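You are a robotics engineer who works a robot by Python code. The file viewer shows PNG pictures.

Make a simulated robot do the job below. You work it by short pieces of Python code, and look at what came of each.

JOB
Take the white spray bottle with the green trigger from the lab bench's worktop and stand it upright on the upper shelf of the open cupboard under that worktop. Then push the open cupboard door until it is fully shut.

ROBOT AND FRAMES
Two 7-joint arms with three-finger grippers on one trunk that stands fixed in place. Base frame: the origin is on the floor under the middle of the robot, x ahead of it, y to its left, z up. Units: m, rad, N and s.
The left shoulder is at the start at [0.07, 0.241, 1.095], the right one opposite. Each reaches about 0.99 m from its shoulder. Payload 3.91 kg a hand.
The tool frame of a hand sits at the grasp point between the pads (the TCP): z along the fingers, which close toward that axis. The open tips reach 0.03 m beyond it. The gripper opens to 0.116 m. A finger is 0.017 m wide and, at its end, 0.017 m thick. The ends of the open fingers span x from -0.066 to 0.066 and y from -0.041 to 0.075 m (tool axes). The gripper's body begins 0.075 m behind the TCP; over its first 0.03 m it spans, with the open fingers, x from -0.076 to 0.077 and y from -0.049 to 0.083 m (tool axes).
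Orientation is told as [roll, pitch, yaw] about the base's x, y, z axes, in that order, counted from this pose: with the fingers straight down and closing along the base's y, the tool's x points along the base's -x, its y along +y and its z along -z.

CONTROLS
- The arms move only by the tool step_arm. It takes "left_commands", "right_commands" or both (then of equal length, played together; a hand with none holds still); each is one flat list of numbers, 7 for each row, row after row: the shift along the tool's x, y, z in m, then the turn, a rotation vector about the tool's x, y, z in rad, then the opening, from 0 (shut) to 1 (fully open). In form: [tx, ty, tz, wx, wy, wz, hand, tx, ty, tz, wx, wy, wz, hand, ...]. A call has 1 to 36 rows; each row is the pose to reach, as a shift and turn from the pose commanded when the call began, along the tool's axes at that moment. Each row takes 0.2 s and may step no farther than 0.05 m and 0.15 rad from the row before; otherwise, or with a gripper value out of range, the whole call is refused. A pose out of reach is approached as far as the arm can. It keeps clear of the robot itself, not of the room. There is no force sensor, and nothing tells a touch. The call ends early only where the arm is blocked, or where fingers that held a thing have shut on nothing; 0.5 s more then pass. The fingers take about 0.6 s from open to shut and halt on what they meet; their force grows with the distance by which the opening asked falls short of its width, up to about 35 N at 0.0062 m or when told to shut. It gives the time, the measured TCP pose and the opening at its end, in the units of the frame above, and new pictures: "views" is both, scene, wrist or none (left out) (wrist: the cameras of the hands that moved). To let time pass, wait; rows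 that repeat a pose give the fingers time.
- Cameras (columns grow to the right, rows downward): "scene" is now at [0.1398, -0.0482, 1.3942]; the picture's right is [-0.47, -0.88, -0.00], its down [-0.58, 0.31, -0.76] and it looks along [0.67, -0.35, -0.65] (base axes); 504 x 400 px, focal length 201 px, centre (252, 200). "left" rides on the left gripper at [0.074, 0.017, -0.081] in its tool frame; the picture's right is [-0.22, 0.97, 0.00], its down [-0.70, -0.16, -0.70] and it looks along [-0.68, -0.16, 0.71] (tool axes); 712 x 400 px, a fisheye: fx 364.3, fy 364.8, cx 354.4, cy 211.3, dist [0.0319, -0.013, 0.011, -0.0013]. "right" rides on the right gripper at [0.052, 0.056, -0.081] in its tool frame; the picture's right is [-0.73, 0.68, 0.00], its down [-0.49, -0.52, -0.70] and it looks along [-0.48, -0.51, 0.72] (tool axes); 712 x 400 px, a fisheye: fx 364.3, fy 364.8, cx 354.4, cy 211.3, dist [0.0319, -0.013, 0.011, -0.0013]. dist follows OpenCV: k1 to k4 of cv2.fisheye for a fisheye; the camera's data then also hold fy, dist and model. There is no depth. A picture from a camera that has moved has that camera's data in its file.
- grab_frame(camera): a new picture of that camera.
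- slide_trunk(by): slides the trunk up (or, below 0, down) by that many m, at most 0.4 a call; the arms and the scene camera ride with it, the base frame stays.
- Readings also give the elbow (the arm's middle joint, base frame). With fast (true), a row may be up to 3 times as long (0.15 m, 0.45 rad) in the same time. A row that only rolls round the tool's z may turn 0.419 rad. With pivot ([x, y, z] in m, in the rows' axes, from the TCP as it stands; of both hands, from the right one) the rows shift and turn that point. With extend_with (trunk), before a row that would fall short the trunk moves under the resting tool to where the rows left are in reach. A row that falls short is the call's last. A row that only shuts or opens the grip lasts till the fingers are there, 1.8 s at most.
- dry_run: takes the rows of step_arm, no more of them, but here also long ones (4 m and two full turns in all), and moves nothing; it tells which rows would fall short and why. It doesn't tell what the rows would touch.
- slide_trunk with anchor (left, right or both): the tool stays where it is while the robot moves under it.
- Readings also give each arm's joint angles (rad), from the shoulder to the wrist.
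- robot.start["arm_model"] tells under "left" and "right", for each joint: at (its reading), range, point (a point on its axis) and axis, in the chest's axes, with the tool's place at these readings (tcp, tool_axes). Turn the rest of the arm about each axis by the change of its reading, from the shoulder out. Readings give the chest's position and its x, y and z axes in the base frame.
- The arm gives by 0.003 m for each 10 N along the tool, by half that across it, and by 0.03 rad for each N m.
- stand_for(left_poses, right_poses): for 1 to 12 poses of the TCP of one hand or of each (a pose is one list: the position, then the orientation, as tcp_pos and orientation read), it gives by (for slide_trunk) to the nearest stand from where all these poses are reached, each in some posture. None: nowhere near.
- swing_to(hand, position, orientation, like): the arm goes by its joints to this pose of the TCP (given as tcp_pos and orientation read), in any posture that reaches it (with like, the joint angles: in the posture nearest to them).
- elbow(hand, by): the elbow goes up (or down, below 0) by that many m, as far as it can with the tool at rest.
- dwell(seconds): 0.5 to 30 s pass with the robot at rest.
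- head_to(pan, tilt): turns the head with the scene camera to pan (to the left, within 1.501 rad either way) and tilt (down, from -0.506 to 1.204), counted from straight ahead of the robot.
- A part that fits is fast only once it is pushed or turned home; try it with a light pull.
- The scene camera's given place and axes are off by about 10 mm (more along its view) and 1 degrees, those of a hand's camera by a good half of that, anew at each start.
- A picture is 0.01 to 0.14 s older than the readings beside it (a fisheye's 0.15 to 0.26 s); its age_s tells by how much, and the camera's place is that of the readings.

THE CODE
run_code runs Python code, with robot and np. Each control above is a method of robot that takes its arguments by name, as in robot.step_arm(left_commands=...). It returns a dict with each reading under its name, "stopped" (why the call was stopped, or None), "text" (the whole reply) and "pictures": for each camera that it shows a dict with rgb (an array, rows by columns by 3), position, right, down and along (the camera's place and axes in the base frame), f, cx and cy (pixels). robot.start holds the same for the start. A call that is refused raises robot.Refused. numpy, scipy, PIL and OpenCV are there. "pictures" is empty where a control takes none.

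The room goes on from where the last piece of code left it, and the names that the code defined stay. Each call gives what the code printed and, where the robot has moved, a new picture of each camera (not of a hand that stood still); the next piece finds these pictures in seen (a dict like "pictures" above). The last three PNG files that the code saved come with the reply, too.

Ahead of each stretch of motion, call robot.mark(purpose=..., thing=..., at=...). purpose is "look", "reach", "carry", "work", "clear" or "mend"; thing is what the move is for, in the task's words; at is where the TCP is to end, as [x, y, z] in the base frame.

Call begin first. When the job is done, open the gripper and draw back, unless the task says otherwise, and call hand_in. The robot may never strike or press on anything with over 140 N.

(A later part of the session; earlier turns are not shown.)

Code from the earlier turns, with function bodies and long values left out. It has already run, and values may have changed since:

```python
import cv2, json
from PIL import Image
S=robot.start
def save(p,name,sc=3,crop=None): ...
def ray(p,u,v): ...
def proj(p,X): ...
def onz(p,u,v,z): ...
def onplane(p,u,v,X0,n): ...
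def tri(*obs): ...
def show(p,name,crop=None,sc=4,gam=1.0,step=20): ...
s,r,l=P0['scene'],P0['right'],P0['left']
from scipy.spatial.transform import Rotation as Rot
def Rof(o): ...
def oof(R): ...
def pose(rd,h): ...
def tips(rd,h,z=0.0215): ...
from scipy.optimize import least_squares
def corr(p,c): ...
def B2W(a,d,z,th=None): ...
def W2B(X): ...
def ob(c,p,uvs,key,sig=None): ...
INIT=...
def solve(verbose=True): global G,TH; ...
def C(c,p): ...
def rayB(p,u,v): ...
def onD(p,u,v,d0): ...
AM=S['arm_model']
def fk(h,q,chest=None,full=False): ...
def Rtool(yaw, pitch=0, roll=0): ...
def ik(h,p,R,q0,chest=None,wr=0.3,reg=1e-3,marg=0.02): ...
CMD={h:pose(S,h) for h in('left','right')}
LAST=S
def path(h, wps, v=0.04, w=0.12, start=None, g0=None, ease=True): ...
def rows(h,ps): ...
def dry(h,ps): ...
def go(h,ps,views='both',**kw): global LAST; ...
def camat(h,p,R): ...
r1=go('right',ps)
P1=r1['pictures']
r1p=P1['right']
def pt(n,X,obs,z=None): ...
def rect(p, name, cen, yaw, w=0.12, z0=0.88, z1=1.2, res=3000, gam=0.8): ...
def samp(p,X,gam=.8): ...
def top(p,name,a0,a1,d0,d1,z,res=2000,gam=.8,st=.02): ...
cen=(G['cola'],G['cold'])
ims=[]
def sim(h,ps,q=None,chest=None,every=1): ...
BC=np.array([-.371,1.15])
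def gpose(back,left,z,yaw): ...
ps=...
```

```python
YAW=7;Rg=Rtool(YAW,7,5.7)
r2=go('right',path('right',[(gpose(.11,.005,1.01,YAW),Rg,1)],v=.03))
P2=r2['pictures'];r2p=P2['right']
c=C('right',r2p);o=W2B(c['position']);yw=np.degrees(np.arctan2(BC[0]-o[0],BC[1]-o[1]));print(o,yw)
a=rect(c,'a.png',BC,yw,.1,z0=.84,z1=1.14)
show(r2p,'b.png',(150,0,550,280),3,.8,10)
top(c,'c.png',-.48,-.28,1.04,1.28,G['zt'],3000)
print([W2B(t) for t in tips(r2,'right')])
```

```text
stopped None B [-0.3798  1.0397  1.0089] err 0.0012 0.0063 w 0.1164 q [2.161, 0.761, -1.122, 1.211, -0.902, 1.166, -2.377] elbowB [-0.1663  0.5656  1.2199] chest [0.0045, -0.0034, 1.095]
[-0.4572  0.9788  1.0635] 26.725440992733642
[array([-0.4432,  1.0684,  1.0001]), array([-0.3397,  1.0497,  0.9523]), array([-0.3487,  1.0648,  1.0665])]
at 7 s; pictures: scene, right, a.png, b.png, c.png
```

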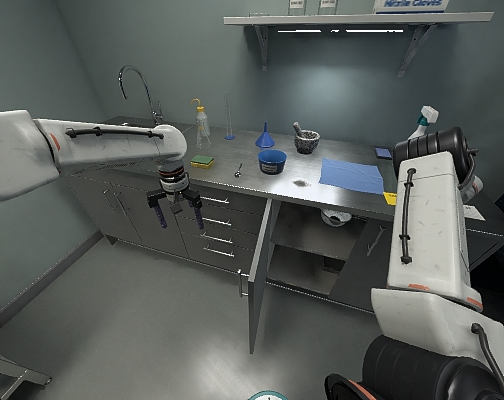

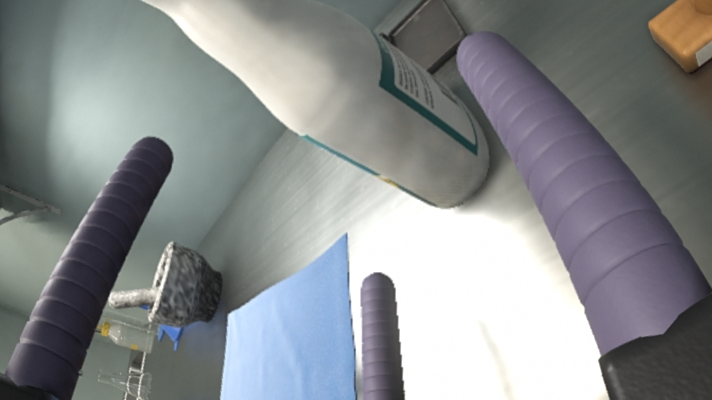

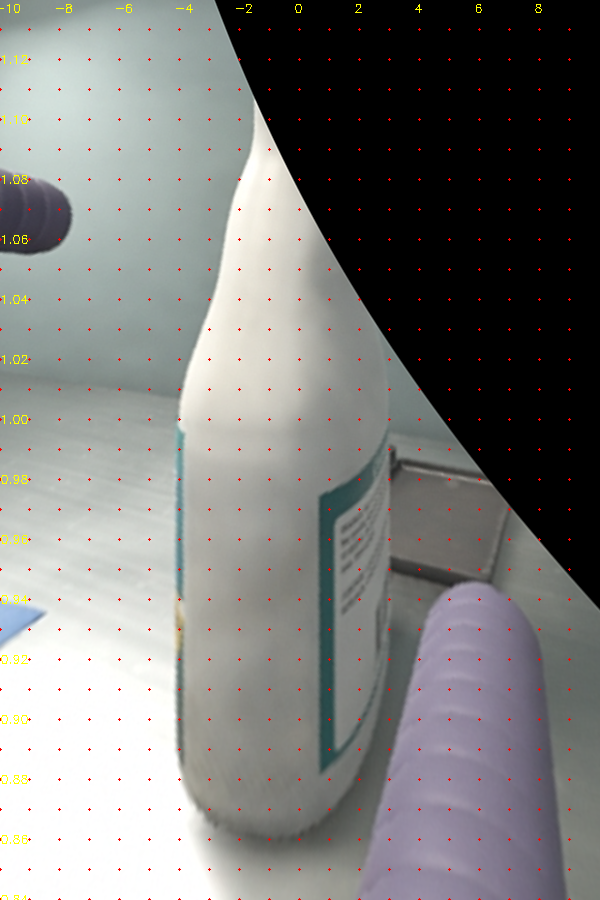

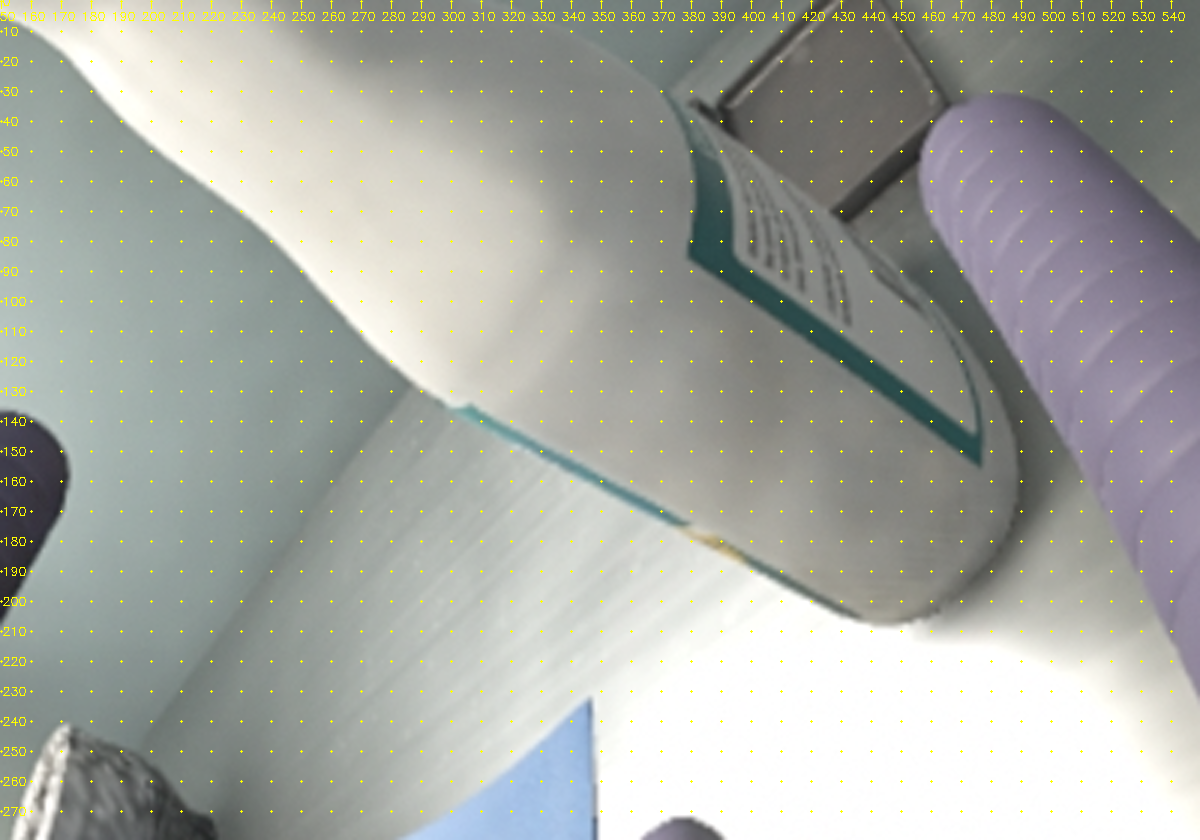

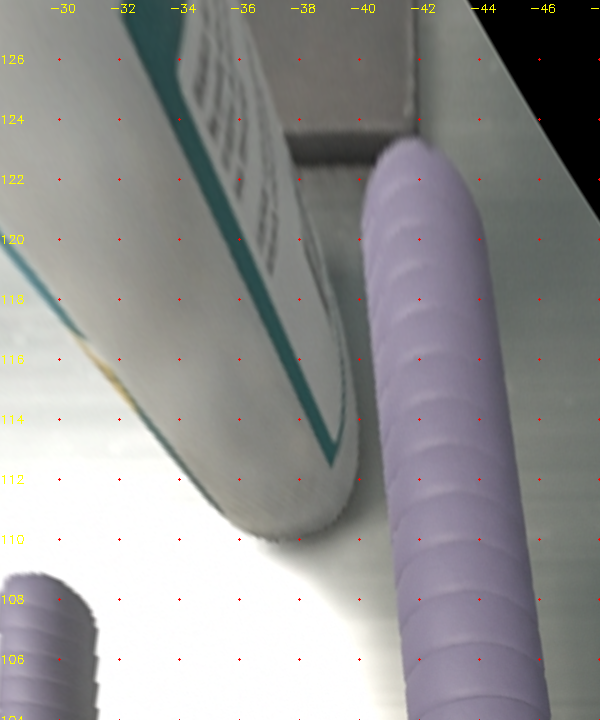

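```python
ob('right',r2p,[(346.5,232.5)],('c1a','c1d','zt'));ob('right',r2p,[(227,314)],('c2a','c2d','zt'),2)
ob('right',r2p,[(305.5,134)],('lta','ltd','ltz'))
pt('rb',(-.39,1.11,.92),[('right',r1p,(447.5,152.5)),('right',r2p,(476.5,154.5))])
pt('rt',(-.39,1.11,1.0),[('right',r1p,(391.5,103.5)),('right',r2p,(378.5,85))])
solve()
sil=[('right',r2p,(340,156.5),-1),('right',r2p,(410,193.5),-1),('right',r2p,(390,42),1),('right',r2p,(430,72),1),('right',r1p,(352,154),-1),('right',r1p,(395,183),-1),('right',r1p,(410,109),1),('right',r1p,(440,137),1),('scene',s,(396.3,154),-1),('scene',s,(415,163),1)]
for n in(2,2.5,3):
    def f(x):
        t=np.linspace(0,2*np.pi,720);u=x[3]*np.sign(np.cos(t))*abs(np.cos(t))**(2/n);v=x[4]*np.sign(np.sin(t))*abs(np.sin(t))**(2/n)
        A=x[0]+u*np.sin(x[2])+v*np.cos(x[2]);D=x[1]+u*np.cos(x[2])-v*np.sin(x[2]);res=[]
        for c,p,uv,sg in sil:
            o,d=rayB(C(c,p),*uv);d=d[:2]/np.linalg.norm(d[:2]);e=(A-o[0])*-d[1]+(D-o[1])*d[0];res.append((sg*e).max()/(.001 if c=='right' else .002))
        res.append((D.min()-1.097)/.003);return res
    o=least_squares(f,[-.37,1.15,.15,.053,.03]);print(n,o.x,np.degrees(o.x[2]),np.round(o.fun,1))
```

```text
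scene [ 0.0005 -0.0119 -0.009   0.0186  0.0032 -0.0018]
left [ 0.0038  0.0015 -0.0041 -0.0027 -0.0046  0.0095]
right [ 0.0066 -0.0084 -0.0021  0.0024  0.0132  0.0043]
th 44.97536459907703 rms 0.36939304306214593
{'a1': (0.3715, 0.0038), 'a2': (0.5712, 0.0054), 'ae': (-0.215, 0.0035), 'ah': (-0.2617, 0.0031), 'ain': (0.2272, 0.0371), 'ar': (-0.6302, 0.0079), 'as1': (0.7538, 0.009), 'c1a': (-0.2655, 0.004), 'c1d': (1.1353, 0.002), 'c2a': (-0.0064, 0.0047), 'c2d': (1.1404, 0.0025), 'carda': (-0.3809, 0.0035), 'cardd': (0.9201, 0.0018), 'cola': (-0.3697, 0.0041), 'cold': (1.153, 0.0074), 'colz': (1.1302, 0.0016), 'dback': (1.4435, 0.0661), 'dd': (0.8253, 0.0045), 'de': (0.7729, 0.0026), 'dh': (0.7756, 0.0031), 'ds': (0.8729, 0.024), 'funa': (0.3208, 0.0059), 'fund': (1.2277, 0.0062), 'funz': (1.0353, 0.0037), 'inka': (-0.2796, 0.0044), 'inkd': (1.2249, 0.0035), 'lba': (-0.3635, 0.004), 'lbd': (1.0998, 0.004), 'lbz': (0.9231, 0.0031), 'lta': (-0.3633, 0.0039), 'ltd': (1.098, 0.002), 'ltz': (1.0113, 0.001), 'rba': (-0.3988, 0.0041), 'rbd': (1.1054, 0.0034), 'rbz': (0.9319, 0.0031), 'rta': (-0.3984, 0.0041), 'rtd': (1.1052, 0.0032), 'rtz': (0.9994, 0.0017), 'yda': (-0.3569, 0.004), 'ydd': (1.104, 0.0041), 'ydz': (0.9589, 0.0027), 'z1': (0.8113, 0.0026), 'z2': (0.6669, 0.0038), 'z3': (0.5224, 0.005), 'z4': (0.3998, 0.0059), 'zb': (0.1406, 0.0119), 'zh1': (0.842, 0.0024), 'zh2': (0.6763, 0.004), 'zs': (0.4945, 0.0331), 'zs2': (0.4745, 0.0331), 'zt': (0.9129, 0.0012), 'zu': (0.8841, 0.0015)}
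2 [-0.3702  1.1469  0.2045  0.0556  0.0309] 11.717962261436181 [-0.6 -0.5  0.3 -0.  -0.3  1.2 -0.2  0.  -0.4 -0.5 -1.6]
2.5 [-0.3702  1.1471  0.2119  0.0511  0.0303] 12.142550294157987 [-0.1  0.   0.2 -0.2 -0.8  0.7 -0.   0.2 -0.  -0.4 -0.3]
3 [-0.3702  1.1473  0.2103  0.0482  0.0298] 12.051511700256253 [ 0.3  0.4  0.1 -0.3 -1.   0.4  0.   0.3  0.1 -0.4  0.6]
at 7 s; pictures: none, as the robot has not moved
```

```python
BC=np.array([-.370,1.147]);YAW=10;Rg=Rtool(YAW,7,5.7)
pg=gpose(.008,.0095,1.001,YAW)
ps=path('right',[(gpose(.07,.005,1.004,YAW),Rg,1),(pg,Rg,1)],v=.022)
dd=dry('right',ps)
if 'every row is in reach' in dd['text']:
    robot.mark(purpose='reach',thing='white spray bottle with the green trigger',at=[float(x) for x in pg])
    r3=go('right',ps+[(pg,Rg,g) for g in(.85,.73,.55)])
    P3=r3['pictures'];show(P3['scene'],'a.png',(370,95,470,195),9,.8,10)
```

```text
every row is in reach
stopped None B [-0.3615  1.1399  1.0017] err 0.0025 0.0169 w 0.0781 q [1.78, 1.007, -0.841, 0.485, -0.956, 0.831, -1.986] elbowB [-0.2267  0.5756  1.1121] chest [0.0028, -0.0028, 1.0953]
at 10 s; pictures: scene, right, a.png
```

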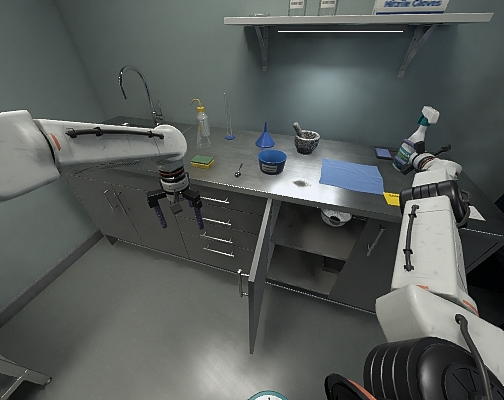

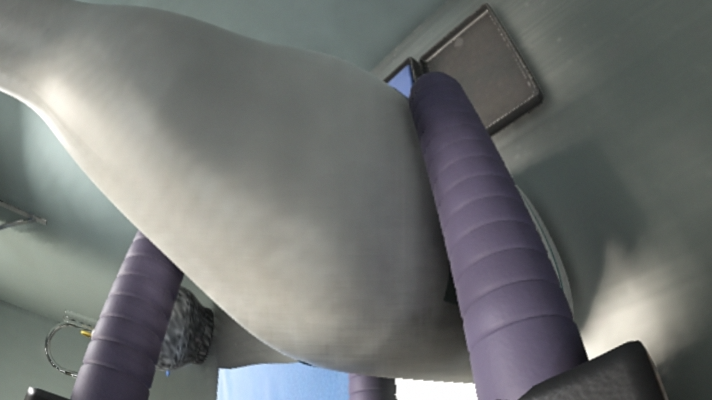

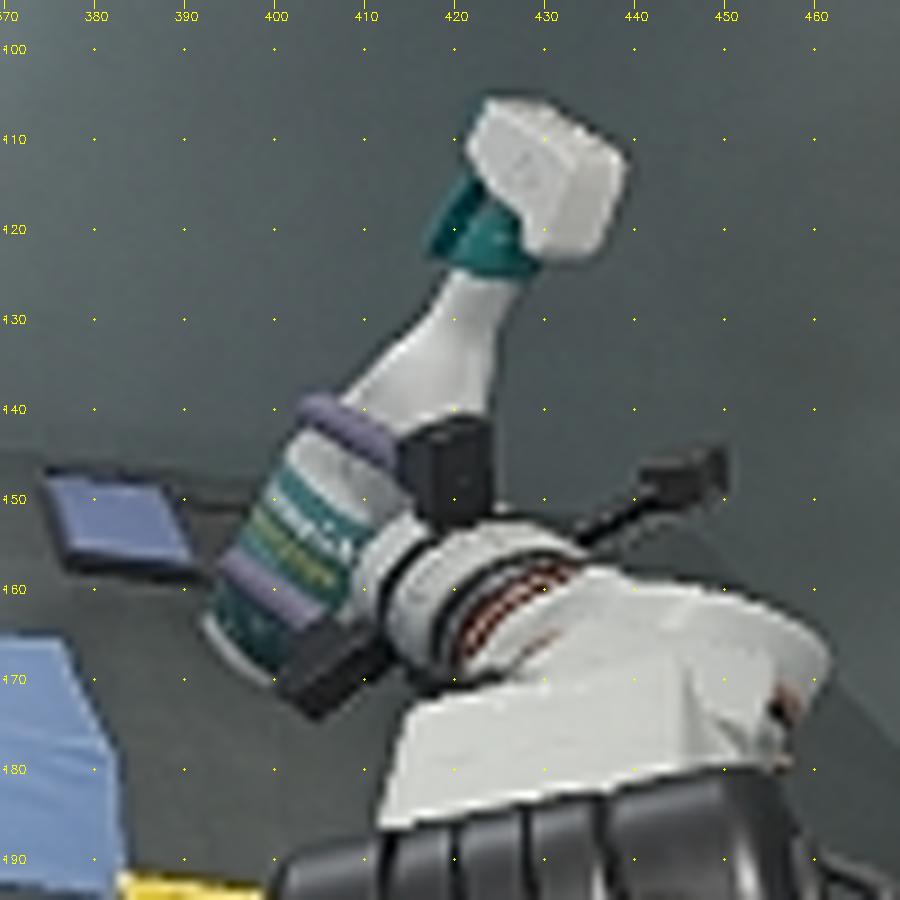

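```python
GP=pose(r3,'right');g=.55
print(Rot.from_matrix(Rg.T@GP[1]).as_rotvec(degrees=True))
def RT(y): return Rtool(y,7,5.7)
w1=[(B2W(-.362,1.115,1.04),RT(10),g),(B2W(-.35,.76,1.045),RT(10),g),(B2W(-.33,.67,.99),RT(10),g),(B2W(-.17,.66,.78),RT(10),g),(B2W(-.06,.70,.65),RT(10),g)]
w2=[(B2W(-.015,.96,.62),RT(10),g),(B2W(-.015,.965,.585),RT(10),g)]
ps=path('right',w1+w2);print(len(ps));dry('right',ps);sim('right',ps)
```

```text
[ 0.0661  0.3683 -0.8953]
33
every row is in reach
[-0.362  1.13   1.019] [ 1.88  0.96 -0.91  0.59 -0.98  0.86 -2.  ] elb [-0.22  0.58  1.13] wr [-0.4   0.91  1.05] 0.0 0.0
[-0.362  1.102  1.041] [ 2.05  0.86 -1.05  0.85 -0.97  0.98 -2.11] elb [-0.19  0.57  1.18] wr [-0.4   0.88  1.07] 0.0 0.0
[-0.361  1.063  1.042] [ 2.14  0.76 -1.13  1.09 -0.96  1.12 -2.24] elb [-0.16  0.57  1.22] wr [-0.4   0.84  1.07] 0.0 0.0
[-0.361  1.024  1.043] [ 2.2   0.69 -1.19  1.29 -0.97  1.24 -2.34] elb [-0.15  0.56  1.24] wr [-0.4   0.8   1.07] 0.0 0.0
[-0.36   0.984  1.044] [ 2.24  0.63 -1.24  1.45 -0.99  1.35 -2.42] elb [-0.13  0.55  1.26] wr [-0.4   0.76  1.07] 0.0 0.0
[-0.359  0.945  1.044] [ 2.28  0.58 -1.27  1.6  -1.03  1.46 -2.5 ] elb [-0.12  0.54  1.28] wr [-0.4   0.72  1.07] 0.0 0.0
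[-0.357  0.905  1.045] [ 2.31  0.53 -1.31  1.74 -1.08  1.56 -2.58] elb [-0.11  0.53  1.29] wr [-0.4   0.69  1.07] 0.0 0.0
[-0.356  0.866  1.045] [ 2.34  0.5  -1.35  1.86 -1.13  1.66 -2.66] elb [-0.11  0.53  1.31] wr [-0.39  0.65  1.07] 0.0 0.0
[-0.354  0.827  1.045] [ 2.37  0.47 -1.38  1.98 -1.2   1.76 -2.74] elb [-0.1   0.52  1.32] wr [-0.39  0.61  1.07] 0.0 0.0
[-0.352  0.787  1.045] [ 2.41  0.45 -1.42  2.08 -1.27  1.85 -2.83] elb [-0.1   0.51  1.33] wr [-0.39  0.57  1.07] 0.0 0.0
[-0.349  0.748  1.044] [ 2.46  0.44 -1.47  2.18 -1.36  1.94 -2.93] elb [-0.11  0.5   1.34] wr [-0.39  0.53  1.07] 0.0 0.0
[-0.344  0.712  1.03 ] [ 2.04  0.42 -1.46  2.27 -1.42  2.43 -2.98] elb [-0.04  0.55  1.24] wr [-0.38  0.49  1.06] 0.0 0.0
[-0.337  0.681  1.007] [ 1.59  0.36 -1.39  2.35 -1.38  2.84 -2.98] elb [0.   0.57 1.1 ] wr [-0.37  0.46  1.04] 0.0046 0.019
[-0.322  0.668  0.974] [ 1.18  0.25 -1.29  2.38 -0.95  2.84 -2.64] elb [0.02 0.53 0.95] wr [-0.36  0.45  1.  ] 0.0 0.0
[-0.301  0.665  0.941] [ 1.25  0.2  -1.19  2.39 -0.89  2.77 -2.71] elb [0.04 0.53 0.97] wr [-0.34  0.45  0.97] 0.0 0.0
[-0.277  0.663  0.91 ] [ 1.31  0.15 -1.09  2.4  -0.82  2.69 -2.77] elb [0.06 0.52 0.99] wr [-0.32  0.44  0.94] 0.0 0.0
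[-0.253  0.662  0.879] [ 1.37  0.12 -0.98  2.4  -0.75  2.62 -2.84] elb [0.08 0.52 1.01] wr [-0.29  0.44  0.91] 0.0 0.0
[-0.227  0.661  0.849] [ 1.42  0.09 -0.87  2.38 -0.68  2.55 -2.9 ] elb [0.09 0.52 1.02] wr [-0.27  0.44  0.88] 0.0 0.0
[-0.202  0.66   0.819] [ 1.45  0.08 -0.77  2.35 -0.6   2.49 -2.97] elb [0.1  0.51 1.03] wr [-0.24  0.44  0.85] 0.0 0.0
[-0.177  0.66   0.788] [ 1.45  0.04 -0.68  2.31 -0.48  2.4  -2.97] elb [0.11 0.5  1.03] wr [-0.22  0.44  0.82] 0.0 0.0
[-0.152  0.661  0.758] [ 1.43  0.01 -0.61  2.25 -0.36  2.32 -2.97] elb [0.12 0.49 1.02] wr [-0.19  0.44  0.79] 0.0 0.0
[-0.128  0.666  0.727] [ 1.42 -0.02 -0.55  2.17 -0.26  2.23 -2.98] elb [0.13 0.48 1.01] wr [-0.17  0.45  0.75] 0.0 0.0
[-0.103  0.674  0.698] [ 1.39 -0.05 -0.51  2.09 -0.16  2.14 -2.98] elb [0.13 0.47 1.  ] wr [-0.14  0.45  0.73] 0.0 0.0
[-0.079  0.685  0.669] [ 1.37 -0.07 -0.48  1.99 -0.07  2.04 -2.98] elb [0.14 0.47 0.99] wr [-0.12  0.47  0.7 ] 0.0 0.0
[-0.056  0.707  0.647] [ 1.36 -0.07 -0.48  1.88 -0.01  1.93 -2.98] elb [0.14 0.46 0.99] wr [-0.09  0.49  0.67] 0.0 0.0
[-0.044  0.744  0.641] [ 1.37 -0.03 -0.49  1.79  0.    1.82 -2.98] elb [0.13 0.47 0.99] wr [-0.08  0.52  0.67] 0.0 0.0
[-0.036  0.783  0.639] [ 1.39  0.02 -0.5   1.7   0.    1.73 -2.98] elb [0.12 0.49 1.  ] wr [-0.08  0.56  0.67] 0.0 0.0
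[-0.03   0.821  0.637] [ 1.39  0.07 -0.51  1.59  0.    1.63 -2.97] elb [0.1 0.5 1. ] wr [-0.07  0.6   0.66] 0.0 0.0
[-0.025  0.86   0.635] [ 1.39  0.13 -0.5   1.47  0.    1.53 -2.97] elb [0.08 0.51 1.  ] wr [-0.06  0.64  0.66] 0.0 0.0
[-0.02   0.9    0.633] [ 1.38  0.19 -0.49  1.34  0.01  1.42 -2.97] elb [0.06 0.53 1.  ] wr [-0.06  0.68  0.66] 0.0 0.0
[-0.016  0.938  0.628] [ 1.34  0.25 -0.47  1.18  0.03  1.3  -2.98] elb [0.04 0.53 0.99] wr [-0.06  0.72  0.66] 0.0 0.0
[-0.015  0.963  0.605] [ 1.24  0.3  -0.45  0.97  0.08  1.19 -2.98] elb [0.02 0.53 0.95] wr [-0.05  0.74  0.63] 0.0 0.0
[-0.015  0.965  0.585] [ 1.16  0.31 -0.45  0.87  0.14  1.15 -2.98] elb [0.01 0.53 0.93] wr [-0.05  0.75  0.61] 0.0 0.0
at 10 s; pictures: scene
```

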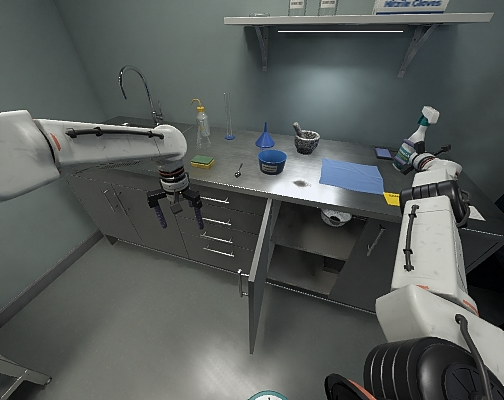

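```python
DH=np.array([.184,.80]);DT=np.array([.149,.41])
def ddoor(X,tip=None):
    tip=DT if tip is None else tip
    e=tip-DH;t=np.clip((X[:2]-DH)@e/(e@e),0,1);return np.linalg.norm(np.r_[X[:2]-DH-t*e,max(0,X[2]-.88)])-.01
def dtop(X): return np.hypot(max(0,.773-X[1]),max(0,X[2]-.913,.86-X[2]))
def clr(h,q,chest,tip=None):
    p,R,pts=fk(h,q,chest,full=True);pp=[W2B(pts[i]) for i in(1,3,5)];L=[a+(b-a)*t for a,b in zip(pp,pp[1:]) for t in np.linspace(0,1,15)]
    return round(min(ddoor(x,tip) for x in L),3),round(min(dtop(x) for x in L),3)
def sim(h,ps,q=None,chest=None,every=1):
    q=np.array(LAST[h+'_joint angles']) if q is None else q;chest=LAST['chest position'] if chest is None else chest
    for i,(p,R,g) in enumerate(ps):
        q,e,er=ik(h,p,R,q,chest);pts=fk(h,q,chest,full=True)[2]
        if i%every==0 or i==len(ps)-1: print(W2B(p).round(2),q.round(2),'elb',W2B(pts[3]).round(2),'wr',W2B(pts[5]).round(2),round(e,4),round(er,3),clr(h,q,chest))
    return q
for ym,ye in((30,25),(45,30),(55,35)):
    w1=[(B2W(-.36,1.115,1.04),RT(10),g),(B2W(-.30,.77,1.045),RT(ym-8),g),(B2W(-.27,.685,.99),RT(ym),g),(B2W(-.19,.68,.78),RT(ym),g),(B2W(-.11,.70,.65),RT(ye+5),g)]
    w2=[(B2W(.015,.95,.62),RT(ye),g),(B2W(.018,.955,.585),RT(ye),g)]
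    ps=path('right',w1+w2);print(ym,ye,len(ps));dd=dry('right',ps);sim('right',ps,every=2)
print(dd.keys())
```

```text
.57  1.22] wr [-0.4   0.85  1.07] 0.0 0.0 (np.float64(0.378), np.float64(0.157))
[-0.34  0.99  1.04] [ 2.25  0.64 -1.23  1.42 -1.08  1.42 -2.44] elb [-0.14  0.55  1.26] wr [-0.4   0.77  1.07] 0.0 0.0 (np.float64(0.38), np.float64(0.158))
[-0.33  0.91  1.04] [ 2.33  0.55 -1.29  1.7  -1.2   1.64 -2.62] elb [-0.12  0.53  1.29] wr [-0.4   0.7   1.07] 0.0 0.0 (np.float64(0.382), np.float64(0.176))
[-0.31  0.83  1.04] [ 2.42  0.48 -1.36  1.93 -1.37  1.84 -2.81] elb [-0.11  0.51  1.33] wr [-0.39  0.62  1.07] 0.0 0.0 (np.float64(0.384), np.float64(0.219))
[-0.3   0.76  1.04] [ 1.67  0.35 -1.49  2.14 -1.52  2.84 -2.98] elb [0.   0.57 1.13] wr [-0.38  0.55  1.07] 0.0018 0.007 (np.float64(0.283), np.float64(0.271))
[-0.28  0.69  1.01] [ 1.58  0.22 -1.41  2.3  -1.42  2.84 -2.98] elb [0.05 0.55 1.09] wr [-0.34  0.52  1.04] 0.0359 0.146 (np.float64(0.231), np.float64(0.286))
[-0.25  0.68  0.94] [ 0.78  0.11 -1.35  2.26 -0.5   2.84 -2.36] elb [0.01 0.45 0.83] wr [-0.36  0.49  0.96] 0.0 0.0 (np.float64(0.136), np.float64(0.289))
[-0.22  0.68  0.86] [ 0.85 -0.01 -1.21  2.21 -0.43  2.72 -2.49] elb [0.05 0.43 0.84] wr [-0.33  0.49  0.89] 0.0 0.0 (np.float64(0.091), np.float64(0.286))
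[-0.19  0.68  0.79] [ 0.9  -0.08 -1.07  2.12 -0.36  2.59 -2.61] elb [0.08 0.42 0.85] wr [-0.31  0.49  0.82] 0.0 0.0 (np.float64(0.062), np.float64(0.29))
[-0.16  0.68  0.72] [ 0.95 -0.11 -0.95  2.   -0.29  2.45 -2.72] elb [0.09 0.42 0.87] wr [-0.27  0.49  0.75] 0.0 0.0 (np.float64(0.046), np.float64(0.304))
[-0.12  0.7   0.66] [ 0.99 -0.11 -0.84  1.84 -0.24  2.29 -2.81] elb [0.1  0.42 0.88] wr [-0.23  0.5   0.68] 0.0 0.0 (np.float64(0.039), np.float64(0.318))
[-0.07  0.75  0.64] [ 1.12 -0.06 -0.78  1.71 -0.22  2.06 -2.82] elb [0.11 0.45 0.91] wr [-0.18  0.56  0.67] 0.0 0.0 (np.float64(0.046), np.float64(0.276))
[-0.04  0.82  0.64] [ 1.21  0.02 -0.75  1.54 -0.21  1.83 -2.8 ] elb [0.09 0.48 0.94] wr [-0.14  0.62  0.66] 0.0 0.0 (np.float64(0.077), np.float64(0.222))
[-0.01  0.89  0.63] [ 1.24  0.13 -0.71  1.3  -0.19  1.58 -2.78] elb [0.07 0.51 0.96] wr [-0.11  0.69  0.66] 0.0 0.0 (np.float64(0.107), np.float64(0.173))
[0.02 0.95 0.6 ] [ 1.17  0.26 -0.63  0.94 -0.1   1.31 -2.79] elb [0.02 0.52 0.93] wr [-0.08  0.75  0.63] 0.0 0.0 (np.float64(0.136), np.float64(0.156))
[0.02 0.96 0.58] [ 1.11  0.28 -0.6   0.84 -0.08  1.26 -2.81] elb [0.01 0.52 0.91] wr [-0.08  0.75  0.61] 0.0 0.0 (np.float64(0.146), np.float64(0.168))
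45 30 32
every row is in reach
[-0.36  1.13  1.02] [ 1.88  0.96 -0.91  0.59 -0.98  0.86 -2.  ] elb [-0.21  0.58  1.13] wr [-0.4   0.91  1.05] 0.0 0.0 (np.float64(0.374), np.float64(0.134))
[-0.35  1.06  1.04] [ 2.13  0.8  -1.13  1.03 -1.05  1.2  -2.23] elb [-0.18  0.57  1.21] wr [-0.41  0.85  1.07] 0.0 0.0 (np.float64(0.378), np.float64(0.157))
[-0.34  0.99  1.04] [ 2.24  0.7  -1.24  1.34 -1.2   1.53 -2.44] elb [-0.16  0.56  1.25] wr [-0.42  0.78  1.07] 0.0 0.0 (np.float64(0.381), np.float64(0.158))
[-0.33  0.91  1.04] [ 2.34  0.64 -1.31  1.59 -1.4   1.79 -2.66] elb [-0.15  0.54  1.28] wr [-0.43  0.71  1.07] 0.0 0.0 (np.float64(0.384), np.float64(0.171))
[-0.31  0.83  1.04] [ 2.48  0.6  -1.39  1.79 -1.66  1.99 -2.89] elb [-0.16  0.51  1.32] wr [-0.43  0.64  1.07] 0.0 0.0 (np.float64(0.385), np.float64(0.205))
[-0.3   0.76  1.04] [ 2.95  0.59 -1.47  1.95 -1.95  1.77 -2.98] elb [-0.25  0.43  1.38] wr [-0.43  0.58  1.07] 0.0018 0.01 (np.float64(0.385), np.float64(0.249))
[-0.28  0.69  1.01] [ 2.95  0.57 -1.51  2.04 -2.09  1.8  -2.98] elb [-0.24  0.42  1.38] wr [-0.43  0.55  1.07] 0.0229 0.124 (np.float64(0.385), np.float64(0.27))
[-0.25  0.68  0.94] [ 2.95  0.69 -1.43  2.03 -2.08  1.68 -2.98] elb [-0.27  0.44  1.36] wr [-0.41  0.56  1.01] 0.0357 0.199 (np.float64(0.385), np.float64(0.231))
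[-0.22  0.68  0.86] [ 2.95  0.86 -1.34  1.95 -2.05  1.54 -2.98] elb [-0.3   0.47  1.31] wr [-0.39  0.58  0.95] 0.0451 0.257 (np.float64(0.385), np.float64(0.192))
[-0.19  0.68  0.79] [ 2.95  1.08 -1.25  1.83 -2.07  1.42 -2.98] elb [-0.34  0.49  1.24] wr [-0.38  0.6   0.87] 0.052 0.299 (np.float64(0.385), np.float64(0.171))
[-0.16  0.68  0.72] [ 2.95  1.32 -1.14  1.7  -2.04  1.28 -2.98] elb [-0.36  0.5   1.16] wr [-0.35  0.61  0.78] 0.0595 0.34 (np.float64(0.385), np.float64(0.175))
[-0.12  0.7   0.66] [ 2.28  2.55  0.38  1.79 -2.65  0.39 -2.98] elb [-0.42  0.23  0.88] wr [-0.25  0.52  0.68] 0.0024 0.016 (np.float64(0.385), np.float64(0.308))
[-0.07  0.75  0.64] [ 2.52  2.55  0.29  1.66 -2.64  0.28 -2.98] elb [-0.38  0.27  0.83] wr [-0.2   0.57  0.67] 0.0047 0.031 (np.float64(0.354), np.float64(0.277))
[-0.04  0.82  0.64] [ 2.76  2.55  0.23  1.5  -2.64  0.2  -2.98] elb [-0.33  0.31  0.8 ] wr [-0.16  0.63  0.66] 0.0004 0.003 (np.float64(0.315), np.float64(0.24))
[-0.01  0.89  0.63] [ 2.95  2.47  0.11  1.34 -2.58  0.2  -2.98] elb [-0.3   0.37  0.81] wr [-0.13  0.69  0.67] 0.017 0.016 (np.float64(0.298), np.float64(0.207))
[0.02 0.95 0.6 ] [ 2.95  2.41  0.08  1.32 -2.5   0.17 -2.98] elb [-0.31  0.38  0.82] wr [-0.14  0.7   0.67] 0.083 0.063 (np.float64(0.307), np.float64(0.199))
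[0.02 0.96 0.58] [ 2.95  2.43  0.07  1.3  -2.52  0.19 -2.98] elb [-0.31  0.38  0.82] wr [-0.14  0.7   0.66] 0.092 0.068 (np.float64(0.308), np.float64(0.212))
55 35 32
every row is in reach
[-0.36  1.13  1.02] [ 1.88  0.96 -0.91  0.59 -0.98  0.86 -2.  ] elb [-0.21  0.58  1.13] wr [-0.4   0.91  1.05] 0.0 0.0 (np.float64(0.374), np.float64(0.134))
[-0.35  1.06  1.04] [ 2.12  0.82 -1.13  1.   -1.08  1.24 -2.22] elb [-0.18  0.57  1.2 ] wr [-0.42  0.85  1.07] 0.0 0.0 (np.float64(0.379), np.float64(0.157))
[-0.34  0.99  1.04] [ 2.23  0.74 -1.24  1.28 -1.28  1.6  -2.45] elb [-0.17  0.56  1.24] wr [-0.44  0.79  1.07] 0.0 0.0 (np.float64(0.381), np.float64(0.158))
[-0.33  0.91  1.04] [ 2.35  0.69 -1.32  1.5  -1.53  1.89 -2.69] elb [-0.17  0.54  1.28] wr [-0.45  0.72  1.07] 0.0 0.0 (np.float64(0.384), np.float64(0.167))
[-0.31  0.83  1.04] [ 2.52  0.67 -1.39  1.68 -1.84  2.08 -2.93] elb [-0.19  0.51  1.31] wr [-0.46  0.66  1.07] 0.0 0.0 (np.float64(0.385), np.float64(0.194))
[-0.3   0.76  1.04] [ 2.95  0.66 -1.48  1.82 -2.16  1.9  -2.98] elb [-0.26  0.44  1.36] wr [-0.46  0.61  1.08] 0.0033 0.017 (np.float64(0.385), np.float64(0.229))
[-0.28  0.69  1.01] [ 2.95  0.63 -1.5   1.91 -2.28  1.89 -2.98] elb [-0.25  0.43  1.37] wr [-0.45  0.58  1.07] 0.0258 0.134 (np.float64(0.385), np.float64(0.243))
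[-0.25  0.68  0.94] [ 2.95  0.75 -1.41  1.91 -2.27  1.76 -2.98] elb [-0.28  0.45  1.34] wr [-0.43  0.6   1.01] 0.0355 0.191 (np.float64(0.385), np.float64(0.2))
[-0.22  0.68  0.86] [ 2.95  0.93 -1.32  1.84 -2.25  1.62 -2.98] elb [-0.31  0.48  1.29] wr [-0.41  0.61  0.93] 0.0418 0.229 (np.float64(0.385), np.float64(0.164))
[-0.19  0.68  0.79] [ 2.95  1.14 -1.23  1.73 -2.26  1.48 -2.98] elb [-0.34  0.49  1.22] wr [-0.39  0.62  0.85] 0.0461 0.251 (np.float64(0.385), np.float64(0.149))
[-0.16  0.68  0.72] [ 2.95  1.36 -1.13  1.63 -2.19  1.32 -2.98] elb [-0.37  0.5   1.14] wr [-0.35  0.63  0.77] 0.0525 0.285 (np.float64(0.385), np.float64(0.168))
[-0.12  0.7   0.66] [ 2.23  2.43  0.34  1.75 -2.64  0.5  -2.98] elb [-0.44  0.26  0.9 ] wr [-0.27  0.53  0.68] 0.0 0.0 (np.float64(0.385), np.float64(0.301))
[-0.07  0.75  0.64] [ 2.5   2.47  0.25  1.65 -2.64  0.35 -2.97] elb [-0.39  0.28  0.85] wr [-0.21  0.58  0.67] 0.0 0.0 (np.float64(0.361), np.float64(0.275))
[-0.04  0.82  0.64] [ 2.74  2.41  0.14  1.47 -2.63  0.31 -2.93] elb [-0.35  0.34  0.83] wr [-0.17  0.64  0.66] 0.0 0.0 (np.float64(0.331), np.float64(0.234))
[-0.01  0.89  0.63] [ 2.95  2.35  0.    1.3  -2.57  0.29 -2.93] elb [-0.32  0.39  0.83] wr [-0.15  0.7   0.67] 0.0161 0.013 (np.float64(0.31), np.float64(0.202))
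[0.02 0.95 0.6 ] [ 2.95  2.35  0.01  1.31 -2.47  0.22 -2.98] elb [-0.32  0.39  0.83] wr [-0.15  0.71  0.68] 0.0824 0.052 (np.float64(0.311), np.float64(0.194))
[0.02 0.96 0.58] [ 2.95  2.37  0.01  1.29 -2.49  0.23 -2.98] elb [-0.32  0.39  0.83] wr [-0.15  0.7   0.66] 0.0917 0.06 (np.float64(0.311), np.float64(0.207))
dict_keys(['stopped', 'text', 'every row is in reach', 'pictures'])
at 10 s; pictures: scene
```

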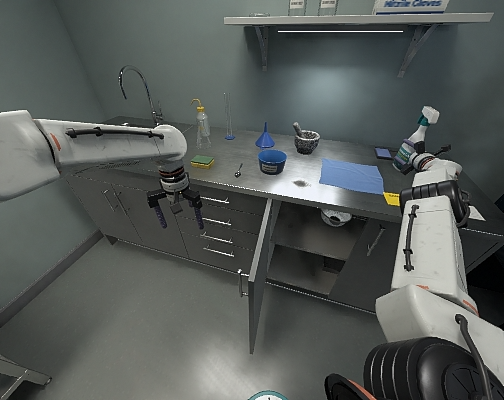

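```python
def rv(a,t): 
    K=np.array([[0,-a[2],a[1]],[a[2],0,-a[0]],[-a[1],a[0],0]]);return np.eye(3)+np.sin(t)*K+(1-np.cos(t))*K@K
def un(x): x=np.array(x,float);return x/np.linalg.norm(x)
def pk1(w,u,v):
    u=u-w*(w@u);v=v-w*(w@v);return np.arctan2(w@np.cross(u,v),u@v)
def dec3(w1,w2,w3,R):
    v=R@w3;u=w3;c=w1@w2;al=(c*(w2@u)-w1@v)/(c*c-1);be=(c*(w1@v)-w2@u)/(c*c-1);n=np.cross(w1,w2);g2=(1-al*al-be*be-2*al*be*c)/(n@n)
    if g2<0: return []
    out=[]
    for sg in(1,-1):
        z=al*w1+be*w2+sg*np.sqrt(g2)*n;t2=pk1(w2,u,z);t1=pk1(w1,z,v);M=(rv(w1,t1)@rv(w2,t2)).T@R;x=un(np.cross(w3,w2));out.append(np.array([t1,t2,pk1(w3,x,M@x)]))
    return out
wrap=lambda x:(x+np.pi)%(2*np.pi)-np.pi
def manifold(h,p,R,chest,psis):
    m=AM[h];A=np.array(S['chest axes']).T;p=A.T@(p-np.array(chest));R=A.T@R
    W=[un(a) for a in m['axis']];Pt=np.array(m['point']);at=np.array(m['at']);rg=np.array(m['range']);Rt=np.array(m['tool_axes']).T
    Rtot=R@Rt.T;w=p+Rtot@(Pt[5]-np.array(m['tcp']));sh=Pt[1];L=np.linalg.norm(w-sh)
    q4s=np.linspace(.17,2.7,60);Ls=[np.linalg.norm(Pt[3]+rv(W[3],x-at[3])@(Pt[5]-Pt[3])-sh) for x in q4s]
    if L>Ls[0]: return []
    q4=np.interp(-L,-np.array(Ls),q4s);R4=rv(W[3],q4-at[3]);u0=un(Pt[3]+R4@(Pt[5]-Pt[3])-sh);e0=Pt[3]-sh;e0=un(e0-u0*(u0@e0));F0=np.array([u0,e0,np.cross(u0,e0)]).T
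    u=un(w-sh);up=un(np.array([0,0,1.])-u*u[2]);out=[]
    for ps_ in psis:
        e=rv(u,np.radians(ps_))@up;Rs=np.array([u,e,np.cross(u,e)]).T@F0.T
        for a in dec3(W[0],W[1],W[2],Rs):
            for b in dec3(W[4],W[5],W[6],(Rs@R4).T@Rtot):
                q=wrap(np.r_[a+at[:3],q4,b+at[4:]]);mg=min((q-rg[:,0]).min(),(rg[:,1]-q).min())
                if mg>0: out.append((ps_,q,mg))
    return out
ch=LAST['chest position']
for nm,p,R in[('lift',B2W(-.36,1.08,1.06),RT(10)),('out',B2W(-.40,.69,1.03),RT(-10)),('front',B2W(-.06,.70,.64),RT(10)),('in',B2W(-.015,.96,.59),RT(10))]:
    print(nm)
    for ps_,q,mg in manifold('right',p,R,ch,range(-60,300,30)): print(' ',ps_,q.round(2),round(mg,2),W2B(fk('right',q,ch,True)[2][3]).round(2),np.array(clr('right',q,ch)))
```

```text
lift
  -60 [ 1.89  0.71 -1.31  1.   -0.78  1.18 -2.01] 0.97 [-0.13  0.58  1.17] [0.361 0.175]
  -30 [ 2.22  0.81 -1.08  1.    2.64 -1.01  1.48] 0.22 [-0.19  0.56  1.22] [0.381 0.175]
  -30 [ 2.22  0.81 -1.08  1.   -1.04  1.01 -2.2 ] 0.75 [-0.19  0.56  1.22] [0.381 0.175]
  -30 [-0.93  2.33  2.06  1.    2.64 -1.01  1.48] 0.22 [-0.19  0.56  1.22] [0.381 0.175]
  -30 [-0.93  2.33  2.06  1.   -1.04  1.01 -2.2 ] 0.23 [-0.19  0.56  1.22] [0.381 0.175]
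  0 [ 2.55  0.95 -0.88  1.    2.26 -0.78  1.2 ] 0.42 [-0.26  0.53  1.25] [0.385 0.175]
  0 [ 2.55  0.95 -0.88  1.   -1.28  0.78 -2.35] 0.42 [-0.26  0.53  1.25] [0.385 0.175]
  0 [-0.59  2.19  2.26  1.    2.26 -0.78  1.2 ] 0.31 [-0.26  0.53  1.25] [0.385 0.175]
  0 [-0.59  2.19  2.26  1.   -1.28  0.78 -2.35] 0.31 [-0.26  0.53  1.25] [0.385 0.175]
  30 [ 2.92  1.13 -0.75  1.    1.85 -0.51  0.98] 0.05 [-0.33  0.5   1.23] [0.385 0.175]
  30 [ 2.92  1.13 -0.75  1.   -1.55  0.51 -2.42] 0.05 [-0.33  0.5   1.23] [0.385 0.175]
  30 [-0.22  2.01  2.4   1.    1.85 -0.51  0.98] 0.17 [-0.33  0.5   1.23] [0.385 0.175]
  30 [-0.22  2.01  2.4   1.   -1.55  0.51 -2.42] 0.17 [-0.33  0.5   1.23] [0.385 0.175]
  60 [ 0.31  1.82  2.35  1.    1.21 -0.23  1.01] 0.21 [-0.38  0.48  1.17] [0.385 0.175]
  60 [ 0.31  1.82  2.35  1.   -2.04  0.23 -2.24] 0.21 [-0.38  0.48  1.17] [0.385 0.175]
  90 [ 1.64  1.71  1.5   1.   -0.82 -0.17  2.57] 0.43 [-0.4   0.47  1.09] [0.385 0.175]
  90 [ 1.64  1.71  1.5   1.    2.23  0.17 -0.66] 0.63 [-0.4   0.47  1.09] [0.385 0.175]
  120 [-0.3   1.3  -2.38  1.   -1.51 -0.44  2.94] 0.06 [-0.38  0.48  1.02] [0.385 0.156]
  120 [-0.3   1.3  -2.38  1.    1.41  0.44 -0.42] 0.19 [-0.38  0.48  1.02] [0.385 0.156]
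  120 [ 2.85  1.84  0.77  1.   -1.51 -0.44  2.94] 0.06 [-0.38  0.48  1.02] [0.385 0.155]
  120 [ 2.85  1.84  0.77  1.    1.41  0.44 -0.42] 0.12 [-0.38  0.48  1.02] [0.385 0.155]
  150 [ 0.2   1.11 -2.39  1.   -1.8  -0.71  2.89] 0.11 [-0.33  0.5   0.96] [0.378 0.135]
  150 [ 0.2   1.11 -2.39  1.    0.97  0.71 -0.62] 0.18 [-0.33  0.5   0.96] [0.378 0.135]
  180 [ 0.56  0.93 -2.24  1.   -2.04 -0.96  2.76] 0.24 [-0.26  0.53  0.94] [0.355 0.123]
  180 [ 0.56  0.93 -2.24  1.    0.59  0.96 -0.88] 0.33 [-0.26  0.53  0.94] [0.355 0.123]
  210 [ 0.9   0.8  -2.04  1.   -2.3  -1.14  2.58] 0.42 [-0.19  0.56  0.96] [0.326 0.126]
  210 [ 0.9   0.8  -2.04  1.    0.22  1.14 -1.18] 0.53 [-0.19  0.56  0.96] [0.326 0.126]
  240 [ 1.23  0.71 -1.8   1.   -2.59 -1.25  2.35] 0.27 [-0.13  0.58  1.01] [0.315 0.147]
  240 [ 1.23  0.71 -1.8   1.   -0.14  1.25 -1.48] 0.76 [-0.13  0.58  1.01] [0.315 0.147]
  270 [ 1.56  0.68 -1.56  1.   -0.48  1.26 -1.77] 0.97 [-0.11  0.59  1.09] [0.332 0.175]
out
  -60 [ 2.05  0.37 -1.46  2.36 -2.79 -2.    1.8 ] 0.08 [-0.03  0.55  1.25] [0.356 0.336]
  -60 [ 2.05  0.37 -1.46  2.36 -0.97  2.   -2.66] 0.15 [-0.03  0.55  1.25] [0.356 0.336]
  -30 [ 2.58  0.42 -1.49  2.36 -1.05  1.73 -2.97] 0.04 [-0.13  0.47  1.37] [0.385 0.336]
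  120 [-1.02  0.3  -1.68  2.36 -2.44 -0.8  -2.17] 0.13 [-0.43  0.11  0.91] [0.385 0.336]
  120 [-1.02  0.3  -1.68  2.36  0.29  0.8   0.56] 0.13 [-0.43  0.11  0.91] [0.385 0.336]
  150 [-0.51  0.25 -1.65  2.36 -2.19 -1.11 -2.62] 0.15 [-0.33  0.19  0.79] [0.385 0.336]
  150 [-0.51  0.25 -1.65  2.36  0.35  1.11 -0.08] 0.15 [-0.33  0.19  0.79] [0.385 0.336]
  180 [ 0.    0.23 -1.59  2.36 -2.1  -1.46 -2.93] 0.07 [-0.2   0.3   0.74] [0.337 0.336]
  180 [ 0.    0.23 -1.59  2.36  0.2   1.46 -0.63] 0.15 [-0.2   0.3   0.74] [0.337 0.336]
  210 [ 0.51  0.23 -1.53  2.36 -0.08  1.79 -1.18] 0.15 [-0.08  0.42  0.79] [0.222 0.324]
  240 [ 1.02  0.26 -1.48  2.36 -2.2  -2.04  2.76] 0.15 [-0.    0.52  0.91] [0.153 0.255]
  240 [ 1.02  0.26 -1.48  2.36 -0.43  2.04 -1.74] 0.15 [-0.    0.52  0.91] [0.153 0.255]
  270 [ 1.53  0.31 -1.46  2.36 -2.44 -2.12  2.34] 0.15 [0.02 0.56 1.08] [0.235 0.267]
  270 [ 1.53  0.31 -1.46  2.36 -0.76  2.12 -2.26] 0.15 [0.02 0.56 1.08] [0.235 0.267]
front
  -60 [ 1.3  -0.13 -0.52  1.88 -1.85 -1.89  1.45] 0.27 [0.15 0.44 0.97] [0.051 0.315]
  -60 [ 1.3  -0.13 -0.52  1.88  0.08  1.89 -2.9 ] 0.1 [0.15 0.44 0.97] [0.051 0.315]
  -30 [ 1.46  0.27 -0.24  1.88 -2.04 -2.19  1.26] 0.64 [0.05 0.54 1.02] [0.146 0.248]
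  -30 [ 1.46  0.27 -0.24  1.88 -0.44  2.19  2.86] 0.14 [0.05 0.54 1.02] [0.146 0.248]
  0 [ 1.5   0.7   0.04  1.88 -2.41 -2.27  0.89] 0.46 [-0.09  0.59  1.04] [0.243 0.216]
  0 [ 1.5   0.7   0.04  1.88 -0.91  2.27  2.39] 0.59 [-0.09  0.59  1.04] [0.243 0.216]
  30 [ 1.32  1.11  0.49  1.88 -1.19  2.08  2.1 ] 0.64 [-0.24  0.57  1.02] [0.243 0.227]
  60 [ 0.14  1.3   1.92  1.88  2.86 -1.73 -0.13] 0.0 [-0.35  0.49  0.97] [0.243 0.288]
  60 [ 0.14  1.3   1.92  1.88 -1.34  1.73  1.95] 0.64 [-0.35  0.49  0.97] [0.243 0.288]
  90 [ 2.58  2.18 -0.28  1.88  2.44 -1.3  -0.55] 0.39 [-0.4   0.37  0.89] [0.243 0.348]
  90 [ 2.58  2.18 -0.28  1.88 -1.43  1.3   1.87] 0.39 [-0.4   0.37  0.89] [0.243 0.348]
  180 [-0.33 -0.27 -2.49  1.88 -1.63 -0.1   1.77] 0.08 [-0.13  0.1   0.74] [0.243 0.35 ]
  180 [-0.33 -0.27 -2.49  1.88  1.46  0.1  -1.42] 0.08 [-0.13  0.1   0.74] [0.243 0.35 ]
in
  -60 [ 1.12  0.18 -0.7   0.92 -2.21 -1.1   0.91] 0.59 [0.04 0.5  0.92] [0.115 0.177]
  -60 [ 1.12  0.18 -0.7   0.92  0.34  1.1  -2.82] 0.18 [0.04 0.5  0.92] [0.115 0.177]
  -30 [ 1.23  0.39 -0.26  0.92 -2.51 -1.22  0.71] 0.35 [-0.01  0.54  0.95] [0.17  0.151]
  0 [ 1.24  0.63  0.2   0.92 -2.84 -1.25  0.47] 0.02 [-0.08  0.57  0.97] [0.221 0.138]
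  0 [ 1.24  0.63  0.2   0.92 -0.4   1.25  2.91] 0.09 [-0.08  0.57  0.97] [0.222 0.138]
  30 [ 1.09  0.84  0.77  0.92 -0.72  1.19  2.68] 0.32 [-0.15  0.56  0.95] [0.222 0.143]
  60 [ 0.75  0.94  1.5   0.92  2.69 -1.05 -0.09] 0.17 [-0.2   0.53  0.92] [0.222 0.165]
  60 [ 0.75  0.94  1.5   0.92 -1.01  1.05  2.49] 0.51 [-0.2   0.53  0.92] [0.222 0.165]
  90 [ 0.39  0.87  2.26  0.92  2.29 -0.83 -0.34] 0.31 [-0.23  0.49  0.86] [0.222 0.196]
  90 [ 0.39  0.87  2.26  0.92 -1.29  0.83  2.36] 0.31 [-0.23  0.49  0.86] [0.222 0.196]
  180 [ 0.29  0.22 -2.52  0.92 -0.21 -0.2   0.4 ] 0.05 [-0.1   0.38  0.76] [0.222 0.238]
  180 [ 0.29  0.22 -2.52  0.92  2.83  0.2  -2.84] 0.03 [-0.1   0.38  0.76] [0.222 0.238]
  210 [ 0.47  0.06 -2.07  0.92 -1.23 -0.4   1.07] 0.46 [-0.03  0.38  0.77] [0.171 0.236]
  210 [ 0.47  0.06 -2.07  0.92  1.71  0.4  -2.27] 0.46 [-0.03  0.38  0.77] [0.171 0.236]
  240 [ 0.69 -0.   -1.61  0.92 -1.64 -0.66  1.14] 0.4 [0.02 0.41 0.81] [0.114 0.226]
  240 [ 0.69 -0.   -1.61  0.92  1.16  0.66 -2.34] 0.4 [0.02 0.41 0.81] [0.114 0.226]
  270 [ 0.93  0.04 -1.15  0.92 -1.93 -0.9   1.06] 0.44 [0.05 0.45 0.86] [0.093 0.205]
  270 [ 0.93  0.04 -1.15  0.92  0.74  0.9  -2.56] 0.44 [0.05 0.45 0.86] [0.093 0.205]
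at 10 s; pictures: none, as the robot has not moved
```

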